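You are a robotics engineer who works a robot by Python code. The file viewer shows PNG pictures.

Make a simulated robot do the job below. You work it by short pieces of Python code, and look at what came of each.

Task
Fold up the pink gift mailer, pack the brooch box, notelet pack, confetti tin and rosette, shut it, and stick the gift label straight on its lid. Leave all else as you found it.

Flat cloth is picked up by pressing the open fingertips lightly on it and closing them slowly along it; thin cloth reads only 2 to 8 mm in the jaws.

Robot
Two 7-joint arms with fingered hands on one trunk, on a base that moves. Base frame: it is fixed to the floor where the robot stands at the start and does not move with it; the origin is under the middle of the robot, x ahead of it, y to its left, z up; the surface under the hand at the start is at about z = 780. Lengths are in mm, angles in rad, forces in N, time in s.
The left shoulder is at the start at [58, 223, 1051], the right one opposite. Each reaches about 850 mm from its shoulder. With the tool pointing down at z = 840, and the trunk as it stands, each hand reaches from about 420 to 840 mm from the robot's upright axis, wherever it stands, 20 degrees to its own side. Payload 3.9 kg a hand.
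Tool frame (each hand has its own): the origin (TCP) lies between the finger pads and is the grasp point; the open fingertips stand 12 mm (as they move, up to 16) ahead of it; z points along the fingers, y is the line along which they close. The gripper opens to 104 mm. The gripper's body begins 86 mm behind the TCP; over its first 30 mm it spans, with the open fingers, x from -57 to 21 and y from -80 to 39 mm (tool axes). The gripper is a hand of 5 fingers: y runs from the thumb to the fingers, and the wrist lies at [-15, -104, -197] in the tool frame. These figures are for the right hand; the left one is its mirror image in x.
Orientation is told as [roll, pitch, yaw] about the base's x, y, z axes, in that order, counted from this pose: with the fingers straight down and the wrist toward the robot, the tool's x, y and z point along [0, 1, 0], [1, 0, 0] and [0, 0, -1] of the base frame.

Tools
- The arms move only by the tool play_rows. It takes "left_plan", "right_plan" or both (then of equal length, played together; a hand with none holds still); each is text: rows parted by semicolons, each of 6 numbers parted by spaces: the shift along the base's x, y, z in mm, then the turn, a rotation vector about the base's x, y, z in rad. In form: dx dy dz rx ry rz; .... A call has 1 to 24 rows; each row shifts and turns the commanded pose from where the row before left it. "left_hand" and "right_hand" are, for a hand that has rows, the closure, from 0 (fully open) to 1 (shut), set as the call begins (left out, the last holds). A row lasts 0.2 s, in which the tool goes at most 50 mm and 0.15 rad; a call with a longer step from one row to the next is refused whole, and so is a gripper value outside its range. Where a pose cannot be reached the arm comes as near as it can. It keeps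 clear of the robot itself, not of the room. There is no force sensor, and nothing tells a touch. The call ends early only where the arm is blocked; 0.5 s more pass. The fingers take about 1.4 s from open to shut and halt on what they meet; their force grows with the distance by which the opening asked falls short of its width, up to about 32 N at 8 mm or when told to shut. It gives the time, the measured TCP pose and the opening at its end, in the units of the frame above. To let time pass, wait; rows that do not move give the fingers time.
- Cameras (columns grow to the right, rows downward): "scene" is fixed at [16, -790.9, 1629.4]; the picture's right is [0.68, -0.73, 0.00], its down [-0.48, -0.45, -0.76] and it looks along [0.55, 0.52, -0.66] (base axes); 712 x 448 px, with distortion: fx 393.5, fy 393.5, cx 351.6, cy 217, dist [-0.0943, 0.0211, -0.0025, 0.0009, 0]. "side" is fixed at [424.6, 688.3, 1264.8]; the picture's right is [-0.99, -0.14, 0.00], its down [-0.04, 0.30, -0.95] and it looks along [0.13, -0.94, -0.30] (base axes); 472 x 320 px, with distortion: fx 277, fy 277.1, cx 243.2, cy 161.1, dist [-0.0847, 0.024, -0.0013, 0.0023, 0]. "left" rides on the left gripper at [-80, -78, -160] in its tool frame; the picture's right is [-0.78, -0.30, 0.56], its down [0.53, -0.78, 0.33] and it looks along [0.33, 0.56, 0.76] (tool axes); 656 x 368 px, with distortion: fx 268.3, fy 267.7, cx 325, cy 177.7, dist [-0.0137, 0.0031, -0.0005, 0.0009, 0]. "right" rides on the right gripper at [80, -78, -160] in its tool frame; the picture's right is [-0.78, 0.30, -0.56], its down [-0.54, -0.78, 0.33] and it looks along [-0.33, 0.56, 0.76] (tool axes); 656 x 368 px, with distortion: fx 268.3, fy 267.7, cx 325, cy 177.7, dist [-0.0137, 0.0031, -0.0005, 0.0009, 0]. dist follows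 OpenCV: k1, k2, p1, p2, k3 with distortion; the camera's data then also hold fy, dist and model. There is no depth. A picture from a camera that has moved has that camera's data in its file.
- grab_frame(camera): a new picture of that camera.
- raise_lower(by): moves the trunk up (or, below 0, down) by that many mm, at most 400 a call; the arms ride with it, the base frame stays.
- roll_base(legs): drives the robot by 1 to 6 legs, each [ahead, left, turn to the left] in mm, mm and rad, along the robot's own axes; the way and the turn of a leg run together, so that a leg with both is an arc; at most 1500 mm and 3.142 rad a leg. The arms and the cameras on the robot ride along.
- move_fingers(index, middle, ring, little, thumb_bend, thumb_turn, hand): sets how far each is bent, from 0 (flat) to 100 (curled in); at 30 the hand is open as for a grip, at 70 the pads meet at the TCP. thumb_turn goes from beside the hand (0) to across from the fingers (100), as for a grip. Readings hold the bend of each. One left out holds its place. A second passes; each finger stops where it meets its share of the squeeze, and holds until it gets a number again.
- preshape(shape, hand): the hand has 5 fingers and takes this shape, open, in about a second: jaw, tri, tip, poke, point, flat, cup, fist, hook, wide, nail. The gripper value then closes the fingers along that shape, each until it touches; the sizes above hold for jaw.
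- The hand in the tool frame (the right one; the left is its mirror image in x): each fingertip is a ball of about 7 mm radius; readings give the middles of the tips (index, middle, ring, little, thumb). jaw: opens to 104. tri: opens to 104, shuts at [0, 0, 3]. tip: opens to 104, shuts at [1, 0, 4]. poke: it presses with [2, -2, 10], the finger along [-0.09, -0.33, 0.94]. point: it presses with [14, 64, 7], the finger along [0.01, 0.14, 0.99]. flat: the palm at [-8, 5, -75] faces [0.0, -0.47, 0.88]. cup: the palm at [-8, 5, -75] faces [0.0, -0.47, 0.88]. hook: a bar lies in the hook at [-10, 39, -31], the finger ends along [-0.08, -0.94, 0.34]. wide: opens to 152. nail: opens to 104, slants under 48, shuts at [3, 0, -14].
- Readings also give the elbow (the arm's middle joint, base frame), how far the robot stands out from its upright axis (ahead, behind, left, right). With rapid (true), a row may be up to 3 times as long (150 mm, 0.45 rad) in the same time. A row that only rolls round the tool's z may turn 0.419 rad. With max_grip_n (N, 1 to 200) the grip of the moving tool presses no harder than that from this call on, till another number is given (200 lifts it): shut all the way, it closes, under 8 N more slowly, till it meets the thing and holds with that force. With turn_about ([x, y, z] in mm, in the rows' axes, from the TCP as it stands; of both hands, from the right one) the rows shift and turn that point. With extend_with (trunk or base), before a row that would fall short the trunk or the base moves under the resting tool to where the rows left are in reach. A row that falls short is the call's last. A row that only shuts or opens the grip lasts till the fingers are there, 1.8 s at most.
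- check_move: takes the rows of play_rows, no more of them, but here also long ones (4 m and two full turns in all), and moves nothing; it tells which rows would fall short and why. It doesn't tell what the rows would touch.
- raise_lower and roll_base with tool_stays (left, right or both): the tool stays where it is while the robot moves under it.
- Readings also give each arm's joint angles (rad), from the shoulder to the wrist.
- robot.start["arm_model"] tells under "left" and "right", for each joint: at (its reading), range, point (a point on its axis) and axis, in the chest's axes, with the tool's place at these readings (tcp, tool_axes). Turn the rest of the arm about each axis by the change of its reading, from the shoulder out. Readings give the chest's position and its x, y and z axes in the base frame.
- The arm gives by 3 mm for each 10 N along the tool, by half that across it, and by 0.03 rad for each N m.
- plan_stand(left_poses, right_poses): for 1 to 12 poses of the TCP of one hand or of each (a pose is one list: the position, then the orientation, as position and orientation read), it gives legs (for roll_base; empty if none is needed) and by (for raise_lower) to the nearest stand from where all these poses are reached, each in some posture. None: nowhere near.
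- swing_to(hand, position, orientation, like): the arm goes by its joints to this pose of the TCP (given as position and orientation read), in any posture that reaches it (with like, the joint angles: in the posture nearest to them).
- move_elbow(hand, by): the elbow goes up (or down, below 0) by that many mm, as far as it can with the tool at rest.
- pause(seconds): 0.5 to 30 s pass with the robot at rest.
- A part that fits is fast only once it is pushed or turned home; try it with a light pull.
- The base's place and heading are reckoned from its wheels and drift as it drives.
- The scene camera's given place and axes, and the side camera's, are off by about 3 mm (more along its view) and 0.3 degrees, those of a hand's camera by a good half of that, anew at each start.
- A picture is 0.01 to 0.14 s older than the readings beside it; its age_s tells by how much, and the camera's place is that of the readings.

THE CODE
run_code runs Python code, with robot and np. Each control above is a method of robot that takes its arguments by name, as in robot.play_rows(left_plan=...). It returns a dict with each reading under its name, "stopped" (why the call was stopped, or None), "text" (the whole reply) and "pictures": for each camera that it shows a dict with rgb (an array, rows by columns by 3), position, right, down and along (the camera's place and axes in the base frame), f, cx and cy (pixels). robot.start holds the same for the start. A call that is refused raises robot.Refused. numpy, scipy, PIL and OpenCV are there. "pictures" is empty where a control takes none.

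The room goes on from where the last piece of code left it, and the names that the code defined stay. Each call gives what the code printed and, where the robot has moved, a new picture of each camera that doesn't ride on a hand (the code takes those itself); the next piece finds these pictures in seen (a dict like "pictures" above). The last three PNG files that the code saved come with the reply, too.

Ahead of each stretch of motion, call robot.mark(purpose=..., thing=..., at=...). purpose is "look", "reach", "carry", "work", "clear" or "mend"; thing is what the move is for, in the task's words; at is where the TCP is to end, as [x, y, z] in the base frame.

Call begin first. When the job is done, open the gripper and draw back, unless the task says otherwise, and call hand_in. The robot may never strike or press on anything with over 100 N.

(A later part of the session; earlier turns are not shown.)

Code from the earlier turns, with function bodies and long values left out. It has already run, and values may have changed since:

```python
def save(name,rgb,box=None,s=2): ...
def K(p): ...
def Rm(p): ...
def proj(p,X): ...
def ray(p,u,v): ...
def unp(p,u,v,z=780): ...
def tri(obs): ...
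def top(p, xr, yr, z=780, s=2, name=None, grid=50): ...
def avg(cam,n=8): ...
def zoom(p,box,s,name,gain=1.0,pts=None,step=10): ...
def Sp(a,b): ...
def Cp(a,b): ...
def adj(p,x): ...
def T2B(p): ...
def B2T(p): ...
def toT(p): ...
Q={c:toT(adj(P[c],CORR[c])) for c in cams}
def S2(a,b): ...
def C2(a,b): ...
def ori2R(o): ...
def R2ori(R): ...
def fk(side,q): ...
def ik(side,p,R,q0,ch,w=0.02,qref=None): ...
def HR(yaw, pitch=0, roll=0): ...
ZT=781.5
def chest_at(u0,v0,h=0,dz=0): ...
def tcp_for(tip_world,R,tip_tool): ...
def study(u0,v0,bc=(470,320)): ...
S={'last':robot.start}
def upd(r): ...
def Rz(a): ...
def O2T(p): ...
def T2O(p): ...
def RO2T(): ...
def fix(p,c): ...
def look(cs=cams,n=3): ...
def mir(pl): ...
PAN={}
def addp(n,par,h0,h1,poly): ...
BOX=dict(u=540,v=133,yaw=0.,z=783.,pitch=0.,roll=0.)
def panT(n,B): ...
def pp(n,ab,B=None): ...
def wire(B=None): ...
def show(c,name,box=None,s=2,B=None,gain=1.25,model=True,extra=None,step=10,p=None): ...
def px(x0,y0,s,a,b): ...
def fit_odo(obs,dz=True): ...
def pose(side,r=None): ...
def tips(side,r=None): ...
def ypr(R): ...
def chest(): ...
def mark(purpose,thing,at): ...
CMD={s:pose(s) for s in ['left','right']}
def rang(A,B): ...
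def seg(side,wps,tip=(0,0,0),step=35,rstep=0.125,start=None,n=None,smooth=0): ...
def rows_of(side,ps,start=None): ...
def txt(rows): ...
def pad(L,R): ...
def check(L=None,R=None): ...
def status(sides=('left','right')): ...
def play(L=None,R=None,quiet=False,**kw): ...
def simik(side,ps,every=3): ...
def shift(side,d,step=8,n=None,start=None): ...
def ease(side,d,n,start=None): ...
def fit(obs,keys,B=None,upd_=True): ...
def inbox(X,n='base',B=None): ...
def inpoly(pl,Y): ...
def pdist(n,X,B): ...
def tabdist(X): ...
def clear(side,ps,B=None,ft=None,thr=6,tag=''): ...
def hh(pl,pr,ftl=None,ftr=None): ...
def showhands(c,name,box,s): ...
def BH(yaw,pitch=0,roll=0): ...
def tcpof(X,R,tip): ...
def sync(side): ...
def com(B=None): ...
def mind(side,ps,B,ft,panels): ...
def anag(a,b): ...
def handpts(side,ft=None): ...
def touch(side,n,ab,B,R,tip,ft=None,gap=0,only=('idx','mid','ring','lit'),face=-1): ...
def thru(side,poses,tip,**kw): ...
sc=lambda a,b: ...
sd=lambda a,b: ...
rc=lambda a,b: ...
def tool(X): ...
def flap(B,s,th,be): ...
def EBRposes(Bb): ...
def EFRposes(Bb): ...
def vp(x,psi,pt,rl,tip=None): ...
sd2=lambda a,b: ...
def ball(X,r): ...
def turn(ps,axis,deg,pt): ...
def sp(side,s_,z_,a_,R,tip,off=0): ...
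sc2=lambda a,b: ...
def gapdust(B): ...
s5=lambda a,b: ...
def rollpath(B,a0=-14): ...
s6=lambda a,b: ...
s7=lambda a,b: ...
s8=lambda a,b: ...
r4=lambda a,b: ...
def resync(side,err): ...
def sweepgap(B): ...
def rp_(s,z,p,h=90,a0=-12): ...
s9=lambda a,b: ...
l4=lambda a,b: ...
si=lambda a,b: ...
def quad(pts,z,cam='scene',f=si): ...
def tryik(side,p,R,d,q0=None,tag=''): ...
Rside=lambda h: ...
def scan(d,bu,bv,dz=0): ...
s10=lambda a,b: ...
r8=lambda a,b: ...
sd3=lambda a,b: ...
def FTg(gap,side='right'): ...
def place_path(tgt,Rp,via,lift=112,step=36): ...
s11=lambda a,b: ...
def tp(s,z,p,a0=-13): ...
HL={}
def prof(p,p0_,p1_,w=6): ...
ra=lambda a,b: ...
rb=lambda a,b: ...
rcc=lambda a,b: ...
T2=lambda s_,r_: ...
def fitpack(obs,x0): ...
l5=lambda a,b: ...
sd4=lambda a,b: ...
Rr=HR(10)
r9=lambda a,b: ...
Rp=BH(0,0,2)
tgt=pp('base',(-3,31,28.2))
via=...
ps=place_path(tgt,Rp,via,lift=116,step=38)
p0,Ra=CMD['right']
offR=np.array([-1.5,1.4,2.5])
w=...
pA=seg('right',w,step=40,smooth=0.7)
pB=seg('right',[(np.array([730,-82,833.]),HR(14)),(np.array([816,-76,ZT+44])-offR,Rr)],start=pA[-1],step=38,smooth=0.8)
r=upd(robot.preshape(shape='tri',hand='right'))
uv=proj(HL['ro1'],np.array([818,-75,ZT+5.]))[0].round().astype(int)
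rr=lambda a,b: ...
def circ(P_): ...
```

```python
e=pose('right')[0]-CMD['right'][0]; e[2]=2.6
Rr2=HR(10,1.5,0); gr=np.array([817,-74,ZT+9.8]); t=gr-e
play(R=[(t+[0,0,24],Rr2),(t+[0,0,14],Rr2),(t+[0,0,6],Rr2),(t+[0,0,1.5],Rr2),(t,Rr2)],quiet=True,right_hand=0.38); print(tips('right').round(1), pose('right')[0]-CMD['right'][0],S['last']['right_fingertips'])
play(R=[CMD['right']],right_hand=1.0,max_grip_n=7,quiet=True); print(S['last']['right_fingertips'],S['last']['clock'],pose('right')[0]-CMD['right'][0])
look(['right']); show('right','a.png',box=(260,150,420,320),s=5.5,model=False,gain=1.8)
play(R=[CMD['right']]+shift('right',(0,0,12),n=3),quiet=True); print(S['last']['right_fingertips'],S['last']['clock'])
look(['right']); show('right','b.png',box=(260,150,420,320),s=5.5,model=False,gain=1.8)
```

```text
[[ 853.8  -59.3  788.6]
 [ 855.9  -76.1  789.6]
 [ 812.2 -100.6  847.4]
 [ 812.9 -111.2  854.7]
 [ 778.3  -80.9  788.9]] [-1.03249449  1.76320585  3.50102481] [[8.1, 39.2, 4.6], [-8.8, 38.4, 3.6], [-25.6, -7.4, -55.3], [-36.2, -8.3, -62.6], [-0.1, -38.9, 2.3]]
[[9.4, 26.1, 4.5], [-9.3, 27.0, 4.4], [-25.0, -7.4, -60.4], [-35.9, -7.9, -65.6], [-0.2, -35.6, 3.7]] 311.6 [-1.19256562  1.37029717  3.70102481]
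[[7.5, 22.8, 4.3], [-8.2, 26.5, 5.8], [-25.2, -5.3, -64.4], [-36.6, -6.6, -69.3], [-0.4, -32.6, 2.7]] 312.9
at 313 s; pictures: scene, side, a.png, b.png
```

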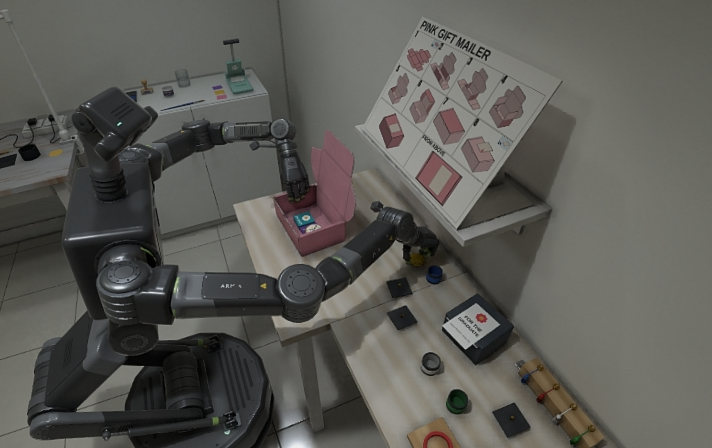

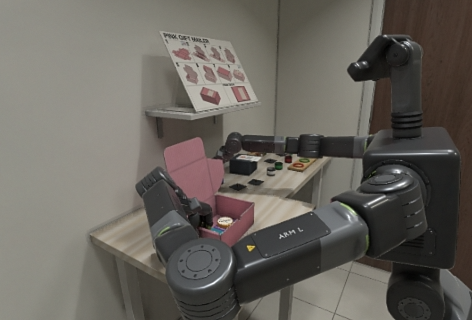

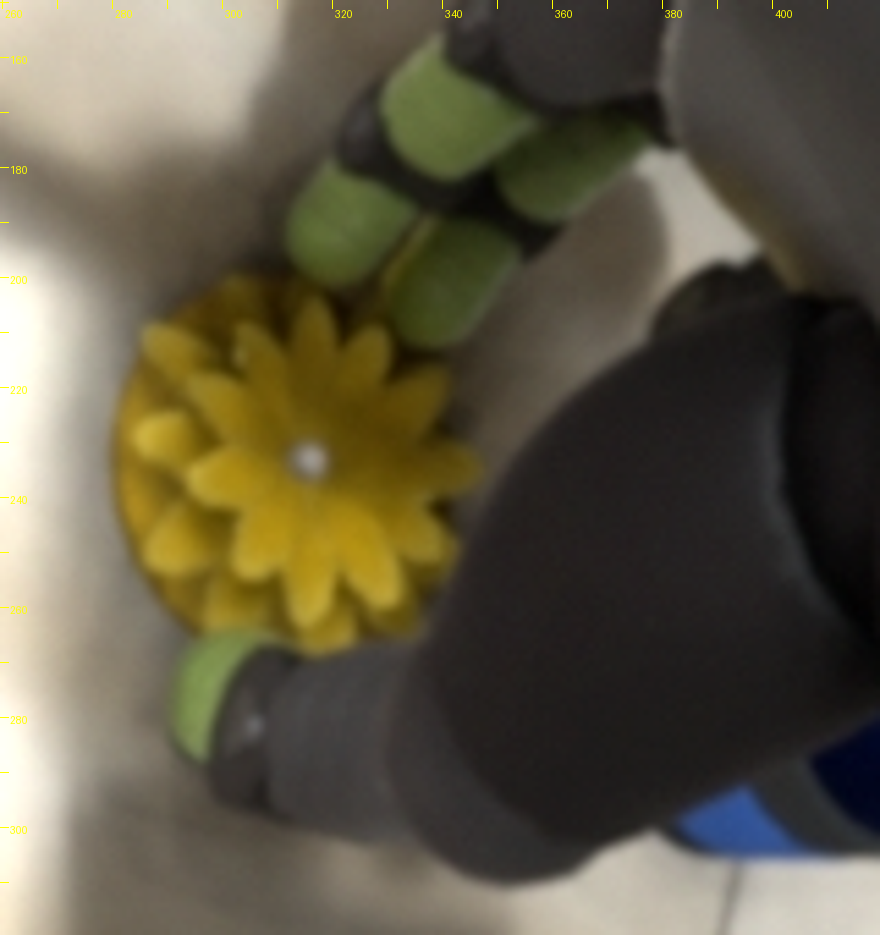

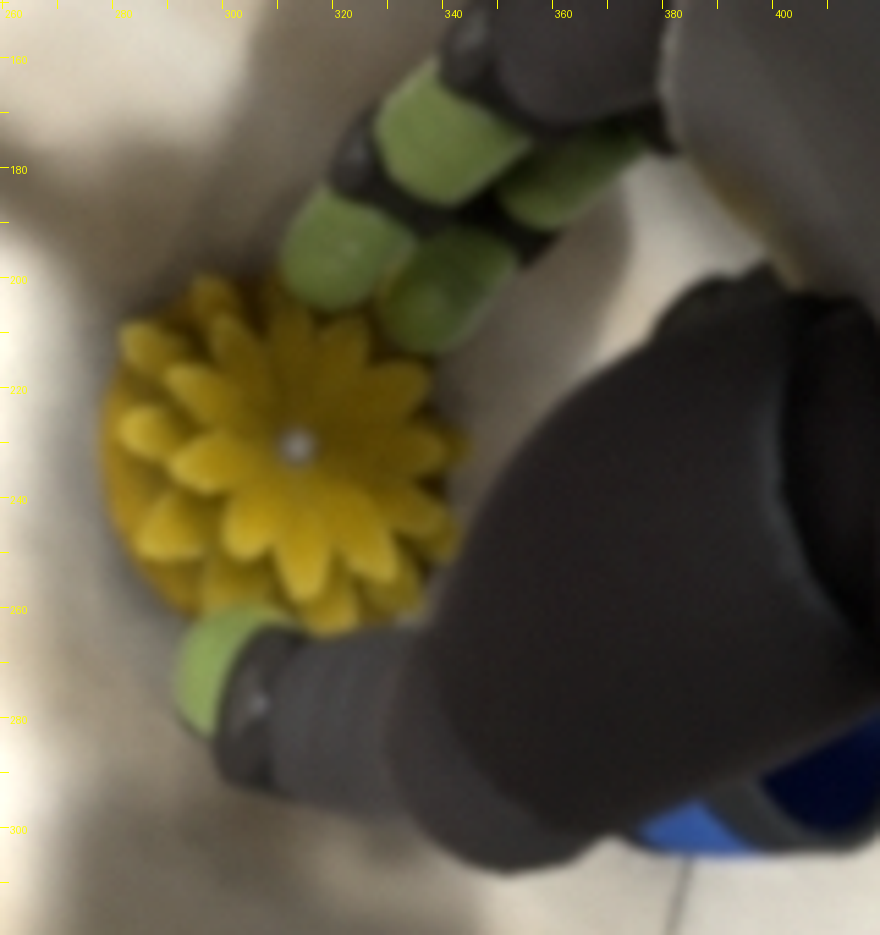

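```python
r5=lambda a,b:px(260,150,5.5,a,b)
pN,RN=pose('right'); q=Q['right']
q0=dict(q); q0['position']=q['position']-np.array([0,0,11.3])
X0=unp(q0,*r5(312,459),ZT+4); print('before, tool',(RN.T@(X0-(pN-[0,0,11.3]))).round(1),' if it stayed it would show at',((proj(q,X0)[0]-[260,150]+.5)*5.5).round(0))
for z in (4,8,12,15): print(z,(RN.T@(unp(q,*r5(298,446),ZT+z)-pN)).round(1))
pet0=[(143,325),(237,272),(135,432),(147,568),(322,657),(487,470),(455,368)]
pet1=[(120,327),(203,272),(118,425),(138,555),(335,636),(472,445),(435,368)]
print([ (RN.T@(unp(q0,*r5(*p),ZT+8)-(pN-[0,0,11.3]))).round(0).tolist() for p in pet0])
print(pN-[0,0,ZT])
show('scene','a.png',box=(395,235,445,285),s=16,model=False,gain=1.8)
```

```text
before, tool [-0.4 -1.4  5.4]  if it stayed it would show at [267. 475.]
4 [-3.4  4.4 16.8]
8 [-1.5  2.6 12.8]
12 [0.5 0.7 8.7]
15 [ 2.  -0.7  5.7]
[[30.0, 1.0, 1.0], [21.0, 14.0, 2.0], [25.0, -12.0, 1.0], [17.0, -26.0, 1.0], [-8.0, -25.0, 1.0], [-25.0, 9.0, 2.0], [-15.0, 20.0, 2.0]]
[815.57443609 -75.41504174  20.70102481]
at 313 s; pictures: a.png
```

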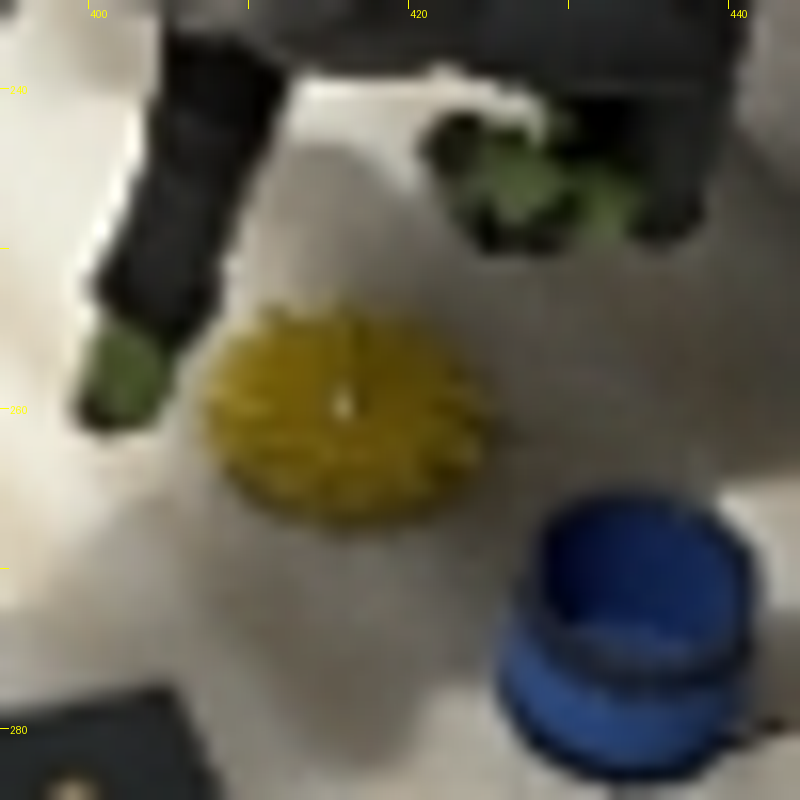

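```python
r=upd(robot.pause(seconds=2)); print(r['right_fingertips'],r['right_finger_gap'],r['clock'])
look(['right','scene']); show('right','b.png',box=(260,150,420,320),s=5.5,model=False,gain=1.8)
show('scene','a.png',box=(395,235,445,285),s=16,model=False,gain=1.8)
```

```text
[[7.5, 22.8, 4.3], [-8.2, 26.5, 5.8], [-25.1, -4.2, -65.3], [-36.4, -6.7, -70.1], [-0.4, -32.6, 2.7]] 38.5 314.9
at 315 s; pictures: scene, side, b.png, a.png
```

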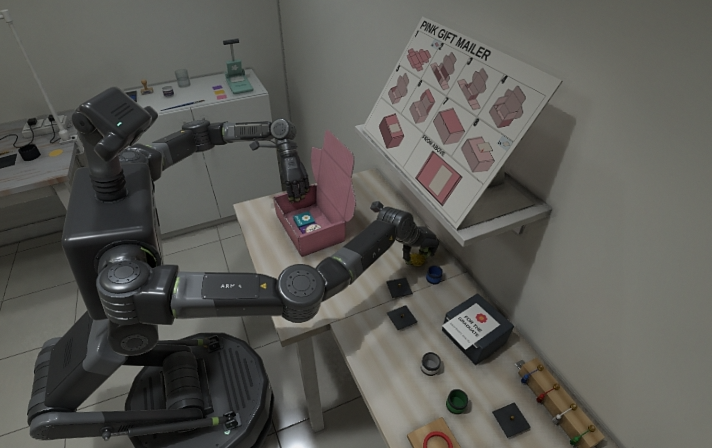

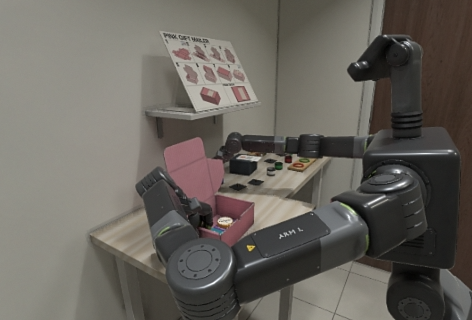

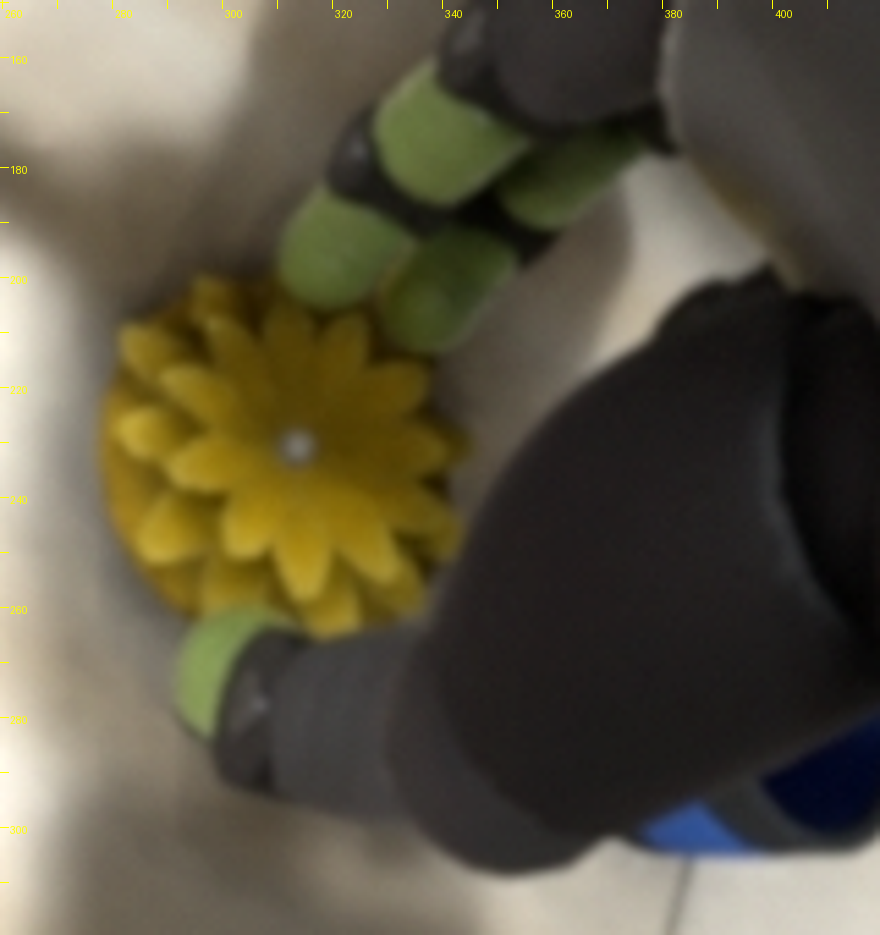

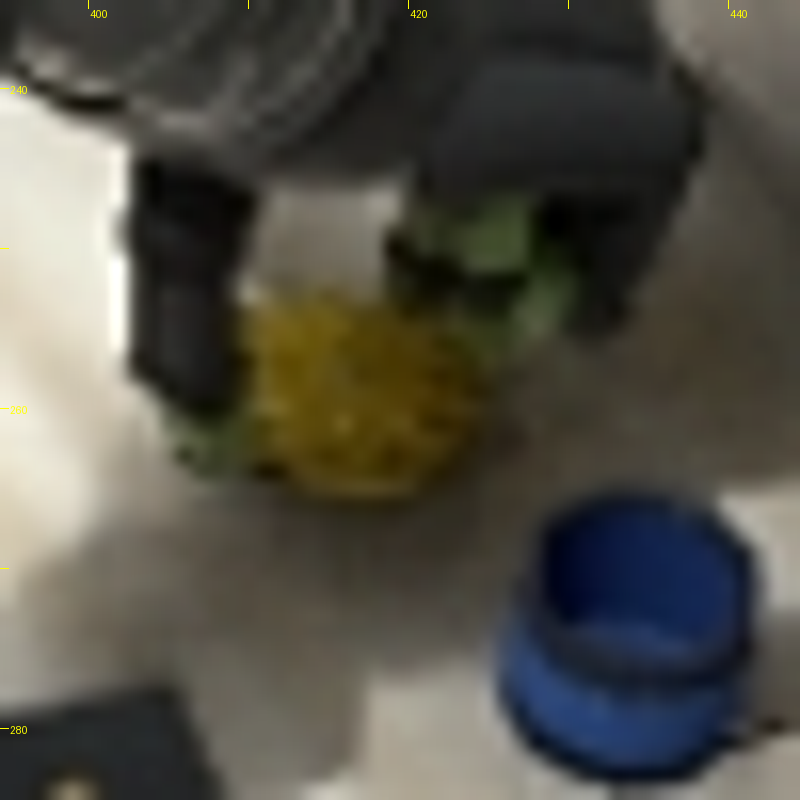

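```python
def smoothpath(side,wps,n,tip=(0,0,0),smooth=1.0,start=None):
    d=seg(side,wps,tip,step=2,rstep=0.008,smooth=smooth*15,start=start); d=[start or CMD[side]]+d; N=len(d)-1; out=[]
    for k in range(1,n+1):
        x=k/n; t=0.5*(0.5-0.5*np.cos(np.pi*x))+0.5*x if False else (x-0.6*np.sin(2*np.pi*x)/(2*np.pi))
        out.append(d[int(round(t*N))])
    return out
p0,Ra=CMD['right']
ps=smoothpath('right',[(np.array([740,-78,p0[2]+3]),HR(13,1.5)),(np.array([650,-72,p0[2]+4]),HR(12,1.5)),(np.array([570,5,p0[2]+6]),HR(6,1.5))],13)
for k in range(0,13,2): clear('right',ps[k],thr=22,tag=k)
mark('carry','rosette',pp('base',(-3,31,28)))
play(R=ps,quiet=True); print(S['last']['right_fingertips'],S['last']['right_finger_gap'])
look(['right']); show('right','b.png',box=(260,150,420,320),s=5.5,model=False,gain=1.3)
```

```text
0 | TABLE:midTIP 8
2 | dustR:cam 14o; TABLE:midTIP 9
4 | TABLE:midTIP 11
6 | TABLE:midTIP 12
8 | TABLE:midTIP 12
10 | TABLE:midTIP 13
12 | TABLE:midTIP 14
[[8.8, 21.9, 4.6], [-8.4, 25.9, 3.9], [-25.2, -4.0, -64.8], [-36.0, -6.6, -70.0], [-0.4, -32.6, 2.7]] 39.0
at 318 s; pictures: scene, side, b.png
```

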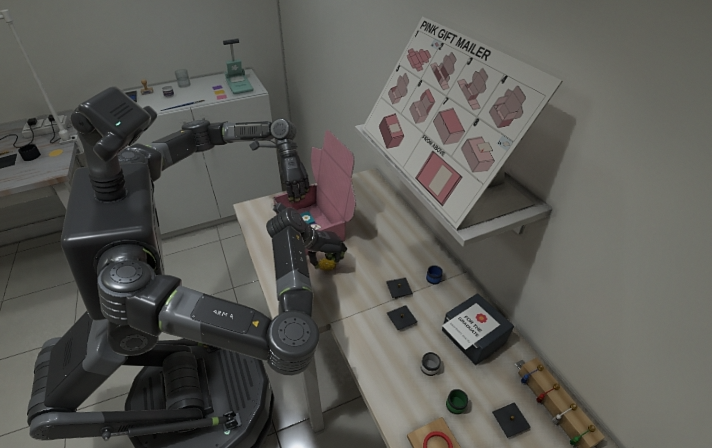

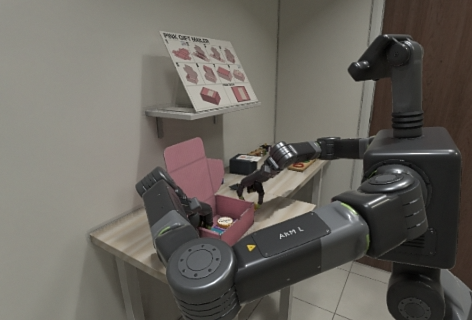

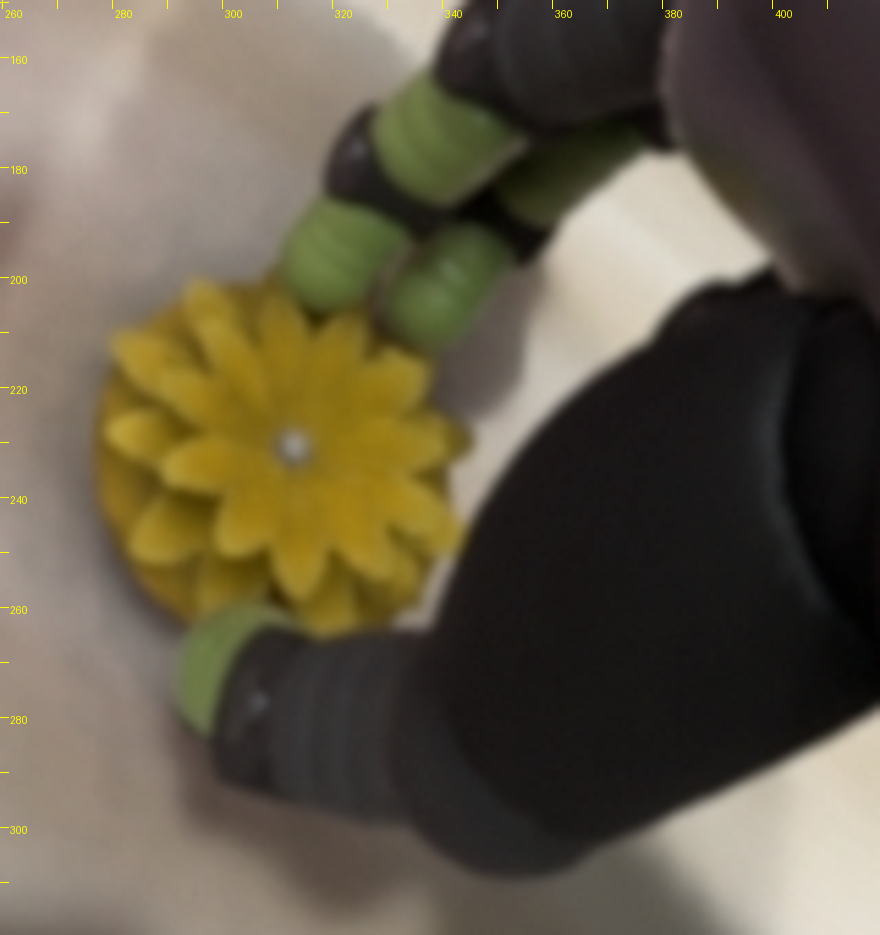

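```python
offR=np.array([-2.0,1.0,2.3]); Rp=BH(0,1.5,0)
tgt=pp('base',(-3,30,28.8))
W=[(pp('base',(-20,-172,70))-offR,Rp),(pp('base',(-20,-150,104))-offR,Rp),(pp('base',(-18,-100,108))-offR,Rp),(pp('base',(-8,-30,100))-offR,Rp),(pp('base',(-3,24,72))-offR,Rp),(tgt-offR+[0,0,16],Rp),(tgt-offR,Rp)]
ps=smoothpath('right',W,19)
for k,p in enumerate(ps): clear('right',(p[0]+offR,p[1]),thr=14,tag='%d %s %s'%(k,inbox(p[0]+offR).round(0),hh(pose('left'),(p[0]+offR,p[1]))))
check(R=ps)
play(R=ps); print(inbox(pose('right')[0]),S['last']['right_fingertips'])
look()
show('left','b.png',box=(170,0,400,200),s=4.5,gain=1.8,model=False)
show('right','c.png',s=1.5,gain=1.6,model=False)
```

```text
0 [ -21. -179.   32.] idxP-cam 185 | 
1 [ -21. -178.   40.] idxP-cam 186 | 
2 [ -21. -176.   50.] idxP-cam 188 | 
3 [ -20. -172.   61.] idxP-cam 189 | 
4 [ -20. -166.   75.] idxP-cam 192 | 
5 [ -20. -156.   90.] idxP-cam 193 | 
6 [ -19. -139.  101.] ringP-idxD 182 | 
7 [ -19. -118.  106.] ringP-idxTIP 161 | 
8 [-17. -94. 106.] ringP-idxTIP 138 | 
9 [-13. -66. 104.] ringP-idxTIP 110 | 
10 [-10. -43. 100.] ringP-idxTIP 87 | 
11 [ -7. -21.  94.] ringP-idxTIP 64 | 
12 [-5. -1. 85.] ringP-idxTIP 43 | 
13 [-4. 14. 73.] ringP-idxD 28 | 
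14 [-3. 22. 62.] ringP-idxD 22 | 
15 [-3. 27. 52.] ringP-idxD 20 | front:thumbB 9i
16 [-3. 29. 43.] ringP-idxP 16 | front:thumbB 7i
17 [-3. 30. 35.] ringP-idxP 13 | front:thumbB 7i
18 [-3. 30. 29.] ringP-idxP 11 | front:thumbB 7i; back:midP 14i
every row is in reach
right fingertips at the last pose, as now bent (base frame): [[643.0, -21.0, 809.0], [641.0, -38.0, 809.0], [606.0, -44.0, 877.0], [600.0, -53.0, 882.0], [589.0, -12.0, 808.0]]
left tcp [556.8 295.4 832.7] [-94.8   4.1   0.1] err [0.4 2.1 4.4] [-0.5 -0.1  0.2] q [ 1.4   0.91 -1.17  1.55  2.   -1.35 -1.1 ] gap 2.1 bend [70.0, 70.0, 71.0, 72.0, 67.0, 100.0]
   tips [[549.4, 286.8, 830.4], [568.0, 287.8, 829.5], [584.0, 288.4, 834.0], [599.0, 290.2, 846.9], [557.4, 305.2, 829.9]]
right tcp [574.1 218.6 815.4] [3.8 1.7 0.2] err [0.3 2.8 5.9] [ 0.2 -0.2 -0.1] q [ 1.52 -0.02 -1.47  1.54  0.68 -1.58  1.44] gap 38.1 bend [58.0, 57.0, 100.0, 100.0, 54.0, 100.0]
   tips [[595.5, 228.9, 811.5], [599.2, 211.3, 812.3], [569.4, 193.5, 879.8], [567.9, 181.9, 885.1], [542.7, 216.2, 811.7]]
[-0.60552205 31.65302136 32.40102481] [[8.8, 21.9, 4.6], [-9.0, 24.4, 3.8], [-24.6, -4.5, -64.6], [-36.0, -6.6, -70.0], [-0.4, -31.6, 2.8]]
at 322 s; pictures: scene, side, b.png, c.png
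```

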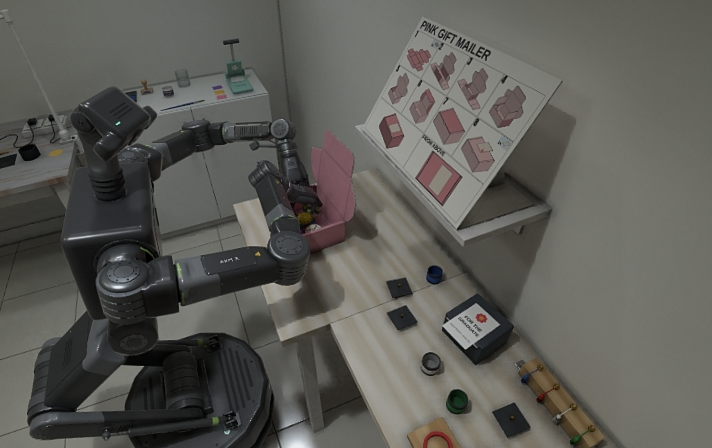

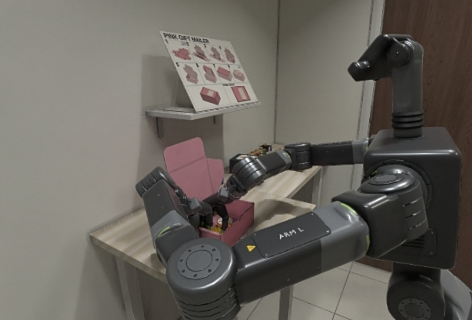

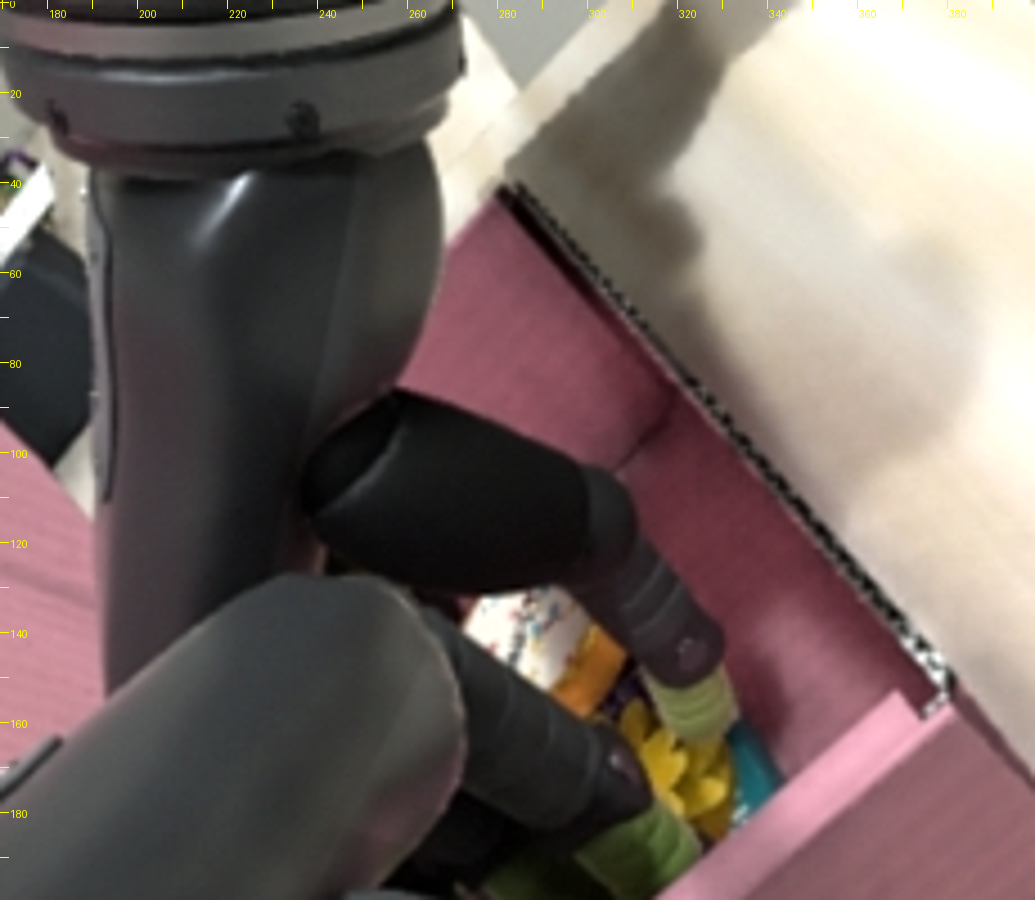

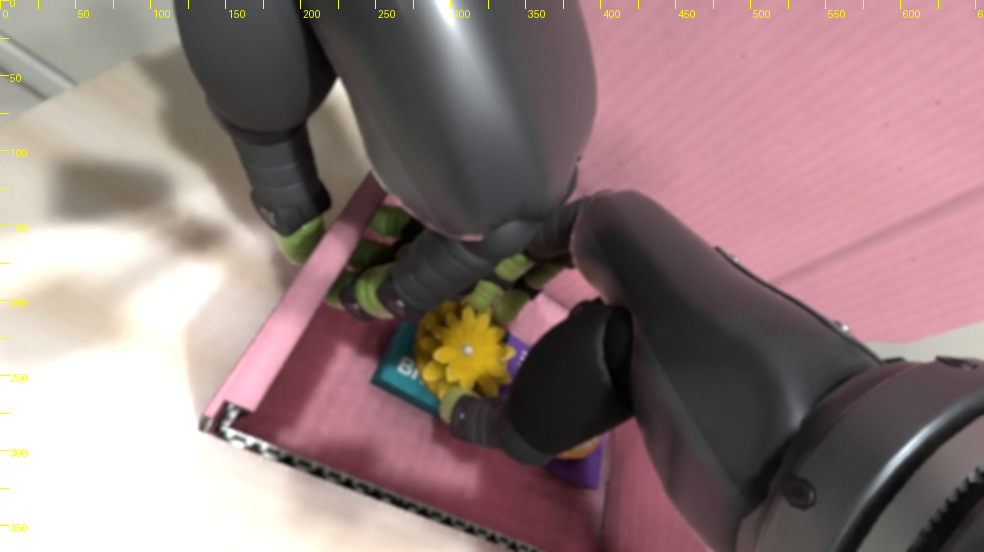

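```python
mark('clear','rosette',pp('base',(-10,22,130)))
play(R=shift('right',(-1.5,-0.5,2.5),n=1),quiet=True)
play(R=[CMD['right']],right_hand=0.41,quiet=True); print(S['last']['right_fingertips'])
clear('right',pose('right'),thr=10)
FT3=np.array(S['last']['right_fingertips'])
def FT3g(gap,side='right'):
    f=FT3.copy(); h=gap/2+7.3; f[0]=[8.5,h,4.2]; f[1]=[-8.5,h,4.2]; f[4]=[0,-h-0.3,2.8]
    f[2]=[-25,-6,-60]; f[3]=[-36,-8,-66]
    return f if side=='right' else f*[-1,1,1]
look(['right','scene','side'])
show('right','c.png',s=1.5,gain=1.6,model=True); show('side','b.png',box=(150,120,330,260),s=5.5); show('scene','a.png',box=(240,120,400,280),s=6)
```

```text
[[9.4, 38.5, 3.2], [-7.4, 37.5, 4.1], [-25.4, -6.4, -57.0], [-37.4, -7.2, -62.0], [-0.3, -38.3, 2.7]]
 | front:thumbB 4i; back:midP 9i
at 325 s; pictures: scene, side, c.png, b.png, a.png
```

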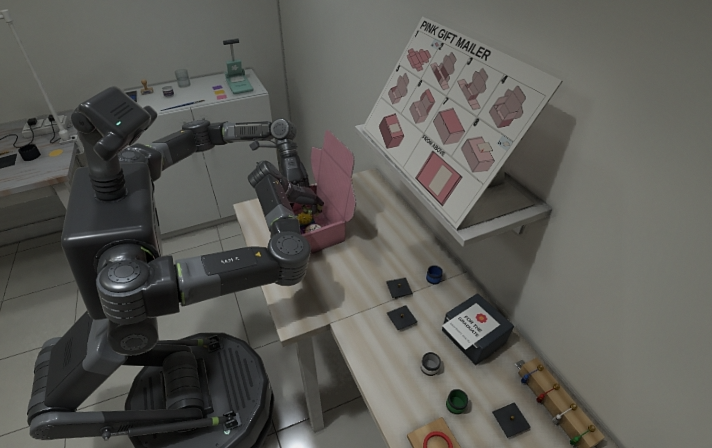

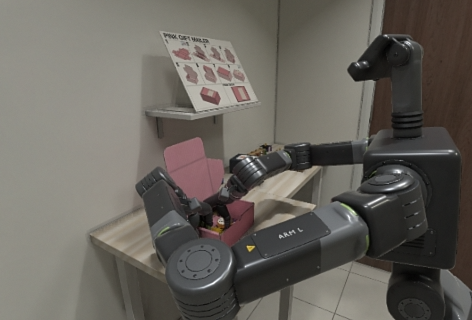

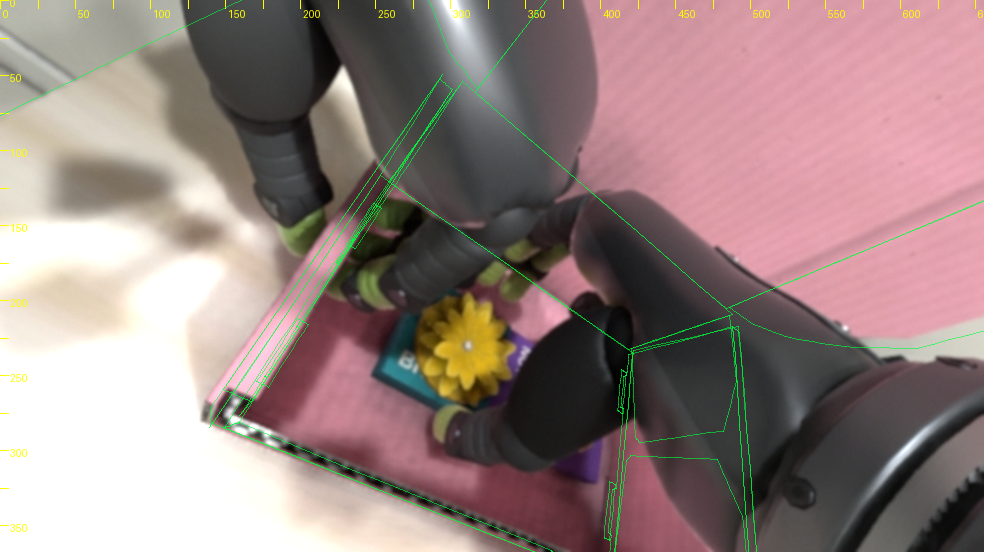

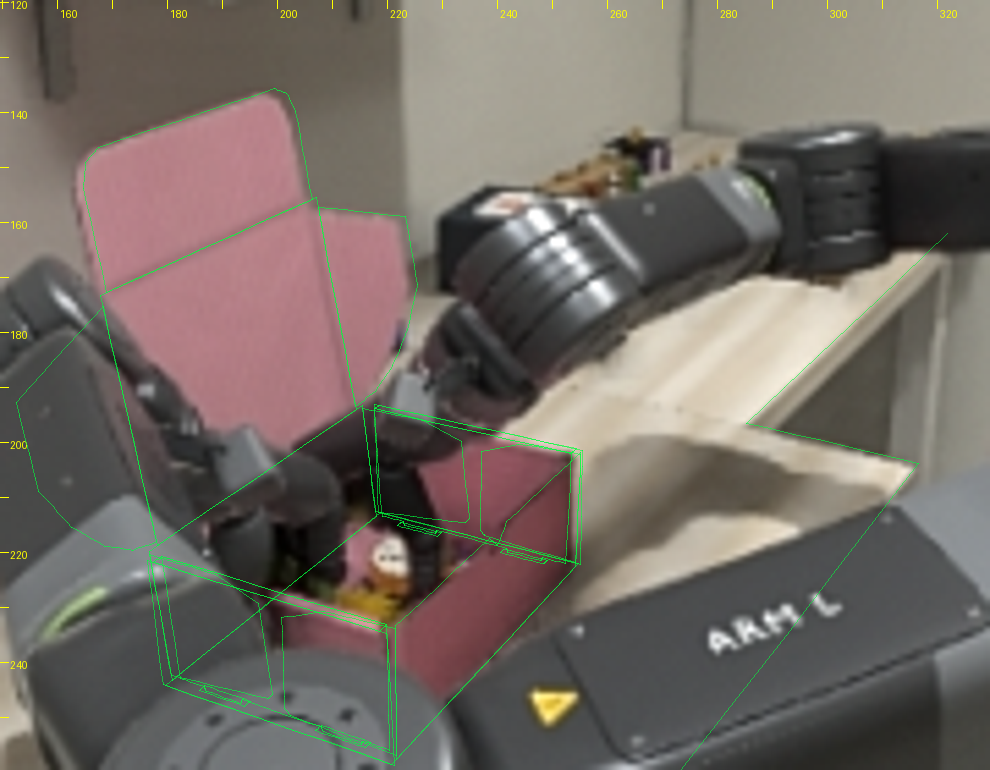

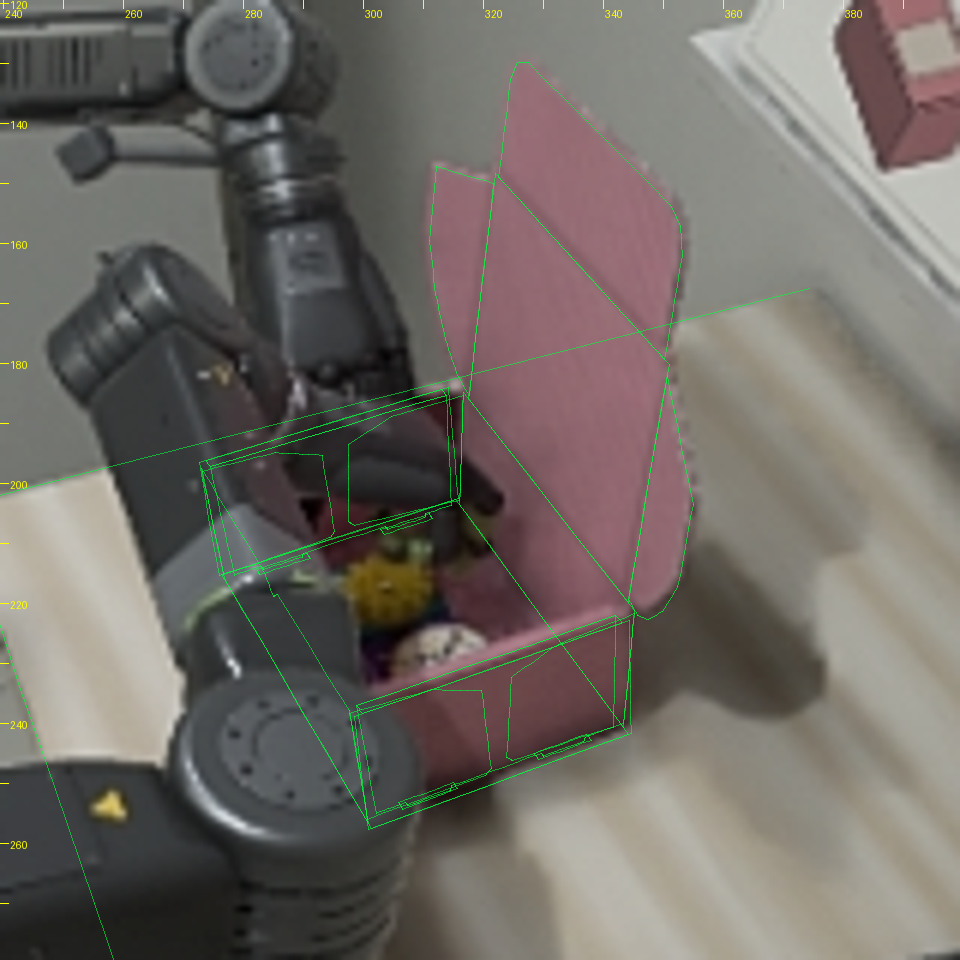

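```python
import inspect
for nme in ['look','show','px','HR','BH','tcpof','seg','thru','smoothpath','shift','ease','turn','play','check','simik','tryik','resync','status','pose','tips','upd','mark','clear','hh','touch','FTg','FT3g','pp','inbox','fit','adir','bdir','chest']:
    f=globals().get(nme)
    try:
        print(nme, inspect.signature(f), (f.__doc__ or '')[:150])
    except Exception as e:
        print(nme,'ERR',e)
print(BOX)
print(PAN)
status()
```

```text
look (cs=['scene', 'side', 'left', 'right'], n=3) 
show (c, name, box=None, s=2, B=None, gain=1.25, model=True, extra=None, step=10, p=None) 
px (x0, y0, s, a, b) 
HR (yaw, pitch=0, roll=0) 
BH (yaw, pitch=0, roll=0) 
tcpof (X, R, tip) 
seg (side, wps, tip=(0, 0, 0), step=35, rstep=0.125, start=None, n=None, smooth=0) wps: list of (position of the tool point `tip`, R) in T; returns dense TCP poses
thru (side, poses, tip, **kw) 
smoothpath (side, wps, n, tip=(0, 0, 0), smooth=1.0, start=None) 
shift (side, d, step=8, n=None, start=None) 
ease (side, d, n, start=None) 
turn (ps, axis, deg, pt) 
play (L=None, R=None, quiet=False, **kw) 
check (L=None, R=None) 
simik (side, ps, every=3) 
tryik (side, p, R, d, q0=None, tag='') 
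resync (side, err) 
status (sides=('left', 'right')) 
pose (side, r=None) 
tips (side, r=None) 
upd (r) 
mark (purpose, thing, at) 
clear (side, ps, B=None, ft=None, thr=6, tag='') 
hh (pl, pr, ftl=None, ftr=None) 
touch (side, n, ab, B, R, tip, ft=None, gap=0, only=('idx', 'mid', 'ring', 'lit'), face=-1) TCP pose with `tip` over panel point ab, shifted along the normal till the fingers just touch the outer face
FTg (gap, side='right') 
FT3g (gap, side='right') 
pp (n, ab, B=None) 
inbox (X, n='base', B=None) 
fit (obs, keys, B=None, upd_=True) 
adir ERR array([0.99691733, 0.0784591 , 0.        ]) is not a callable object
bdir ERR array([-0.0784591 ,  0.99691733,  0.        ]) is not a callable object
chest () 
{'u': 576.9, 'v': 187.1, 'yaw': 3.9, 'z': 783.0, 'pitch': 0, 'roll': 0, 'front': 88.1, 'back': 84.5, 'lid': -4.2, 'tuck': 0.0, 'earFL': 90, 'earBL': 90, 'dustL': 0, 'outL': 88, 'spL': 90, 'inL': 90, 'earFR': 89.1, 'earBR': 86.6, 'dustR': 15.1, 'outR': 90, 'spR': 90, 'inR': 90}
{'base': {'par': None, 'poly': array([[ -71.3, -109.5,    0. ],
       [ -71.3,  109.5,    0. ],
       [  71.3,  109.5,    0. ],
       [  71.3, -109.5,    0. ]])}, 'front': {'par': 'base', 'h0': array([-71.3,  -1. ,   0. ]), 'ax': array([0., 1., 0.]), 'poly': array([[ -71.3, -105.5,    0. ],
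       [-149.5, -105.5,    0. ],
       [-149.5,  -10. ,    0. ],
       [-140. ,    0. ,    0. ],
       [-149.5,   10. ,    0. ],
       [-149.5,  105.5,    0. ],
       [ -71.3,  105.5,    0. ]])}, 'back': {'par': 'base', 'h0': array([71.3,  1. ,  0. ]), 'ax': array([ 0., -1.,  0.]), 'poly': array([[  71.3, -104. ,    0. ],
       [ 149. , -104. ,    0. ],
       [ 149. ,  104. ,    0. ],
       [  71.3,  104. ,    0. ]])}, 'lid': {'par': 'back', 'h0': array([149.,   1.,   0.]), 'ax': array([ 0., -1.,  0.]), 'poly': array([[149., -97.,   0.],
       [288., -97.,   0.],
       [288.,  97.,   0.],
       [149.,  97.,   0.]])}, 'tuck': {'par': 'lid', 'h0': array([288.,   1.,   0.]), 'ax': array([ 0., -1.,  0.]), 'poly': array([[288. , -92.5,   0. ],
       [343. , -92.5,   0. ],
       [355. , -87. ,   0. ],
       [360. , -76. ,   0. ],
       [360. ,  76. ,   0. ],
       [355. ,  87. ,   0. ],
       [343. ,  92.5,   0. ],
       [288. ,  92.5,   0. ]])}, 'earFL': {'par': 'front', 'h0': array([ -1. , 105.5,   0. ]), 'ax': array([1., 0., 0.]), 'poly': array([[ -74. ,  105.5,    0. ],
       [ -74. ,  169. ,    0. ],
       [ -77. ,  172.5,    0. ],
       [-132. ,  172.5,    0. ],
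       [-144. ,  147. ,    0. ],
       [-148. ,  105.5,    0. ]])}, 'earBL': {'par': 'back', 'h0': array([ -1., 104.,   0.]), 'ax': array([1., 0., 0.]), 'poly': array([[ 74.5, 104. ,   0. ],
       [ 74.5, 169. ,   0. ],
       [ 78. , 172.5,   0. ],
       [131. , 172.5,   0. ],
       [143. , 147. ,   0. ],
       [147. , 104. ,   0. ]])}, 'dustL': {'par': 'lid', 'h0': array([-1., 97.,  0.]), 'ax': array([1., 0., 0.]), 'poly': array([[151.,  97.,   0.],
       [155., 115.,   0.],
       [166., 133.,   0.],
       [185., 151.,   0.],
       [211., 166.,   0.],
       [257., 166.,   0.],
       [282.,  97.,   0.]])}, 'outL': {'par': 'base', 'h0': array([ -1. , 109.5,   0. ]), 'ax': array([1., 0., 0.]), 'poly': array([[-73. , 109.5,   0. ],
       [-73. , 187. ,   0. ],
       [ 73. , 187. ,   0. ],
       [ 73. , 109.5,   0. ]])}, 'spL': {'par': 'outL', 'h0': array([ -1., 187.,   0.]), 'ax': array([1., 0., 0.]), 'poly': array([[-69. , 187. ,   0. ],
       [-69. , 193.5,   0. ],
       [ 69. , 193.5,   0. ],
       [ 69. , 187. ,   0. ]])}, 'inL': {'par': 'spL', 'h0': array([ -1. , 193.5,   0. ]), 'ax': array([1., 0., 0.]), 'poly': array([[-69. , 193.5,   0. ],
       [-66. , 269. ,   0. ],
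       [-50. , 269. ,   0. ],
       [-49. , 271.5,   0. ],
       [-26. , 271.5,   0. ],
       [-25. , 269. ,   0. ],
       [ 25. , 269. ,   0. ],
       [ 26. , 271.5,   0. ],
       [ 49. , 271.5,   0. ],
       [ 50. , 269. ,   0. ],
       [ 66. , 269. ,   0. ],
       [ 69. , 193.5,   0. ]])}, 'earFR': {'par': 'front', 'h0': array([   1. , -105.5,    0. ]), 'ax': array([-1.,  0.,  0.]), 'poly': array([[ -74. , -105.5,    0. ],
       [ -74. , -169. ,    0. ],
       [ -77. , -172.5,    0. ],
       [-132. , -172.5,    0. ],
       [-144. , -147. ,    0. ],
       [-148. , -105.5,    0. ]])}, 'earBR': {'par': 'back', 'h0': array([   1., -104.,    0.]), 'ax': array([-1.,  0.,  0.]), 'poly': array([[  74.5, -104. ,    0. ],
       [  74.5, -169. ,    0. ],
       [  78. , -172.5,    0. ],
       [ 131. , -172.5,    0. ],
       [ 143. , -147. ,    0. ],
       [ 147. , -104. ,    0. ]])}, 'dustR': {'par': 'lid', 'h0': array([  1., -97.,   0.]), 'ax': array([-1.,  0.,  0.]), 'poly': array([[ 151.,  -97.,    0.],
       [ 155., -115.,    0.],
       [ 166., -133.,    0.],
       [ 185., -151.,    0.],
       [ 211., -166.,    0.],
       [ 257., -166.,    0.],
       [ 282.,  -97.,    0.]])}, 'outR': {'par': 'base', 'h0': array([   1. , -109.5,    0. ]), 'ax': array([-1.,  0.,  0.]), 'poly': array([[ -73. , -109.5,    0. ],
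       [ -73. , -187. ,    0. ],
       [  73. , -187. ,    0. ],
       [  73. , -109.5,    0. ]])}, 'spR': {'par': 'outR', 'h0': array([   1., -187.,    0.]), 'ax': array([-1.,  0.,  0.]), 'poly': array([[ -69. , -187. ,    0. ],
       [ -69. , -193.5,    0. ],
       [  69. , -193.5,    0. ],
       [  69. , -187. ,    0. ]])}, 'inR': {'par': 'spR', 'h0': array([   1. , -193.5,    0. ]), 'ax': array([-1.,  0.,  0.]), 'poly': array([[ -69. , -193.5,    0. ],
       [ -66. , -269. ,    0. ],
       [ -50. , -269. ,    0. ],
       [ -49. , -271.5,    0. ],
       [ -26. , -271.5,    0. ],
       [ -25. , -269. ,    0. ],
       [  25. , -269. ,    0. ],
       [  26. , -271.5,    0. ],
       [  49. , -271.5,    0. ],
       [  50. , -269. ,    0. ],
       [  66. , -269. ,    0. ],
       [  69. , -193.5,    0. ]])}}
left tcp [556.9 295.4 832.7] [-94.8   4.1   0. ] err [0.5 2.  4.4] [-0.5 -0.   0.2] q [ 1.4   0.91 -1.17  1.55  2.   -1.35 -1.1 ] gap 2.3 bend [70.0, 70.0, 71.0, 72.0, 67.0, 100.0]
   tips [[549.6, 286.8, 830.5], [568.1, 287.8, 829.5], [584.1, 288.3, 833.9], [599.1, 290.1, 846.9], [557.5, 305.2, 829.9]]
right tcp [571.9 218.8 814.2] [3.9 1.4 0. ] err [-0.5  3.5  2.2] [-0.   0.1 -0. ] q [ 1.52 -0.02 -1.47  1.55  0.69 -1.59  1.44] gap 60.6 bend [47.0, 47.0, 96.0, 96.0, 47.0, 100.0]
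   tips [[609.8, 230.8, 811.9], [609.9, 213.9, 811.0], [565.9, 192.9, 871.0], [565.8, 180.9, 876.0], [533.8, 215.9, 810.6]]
at 325 s; pictures: none, as the robot has not moved
```

```python
look()
show('scene','a.png',box=(240,90,420,270),s=5)
show('side','b.png',box=(130,60,350,280),s=4)
show('right','c.png',s=1.5)
```

```text
at 325 s; pictures: a.png, b.png, c.png
```

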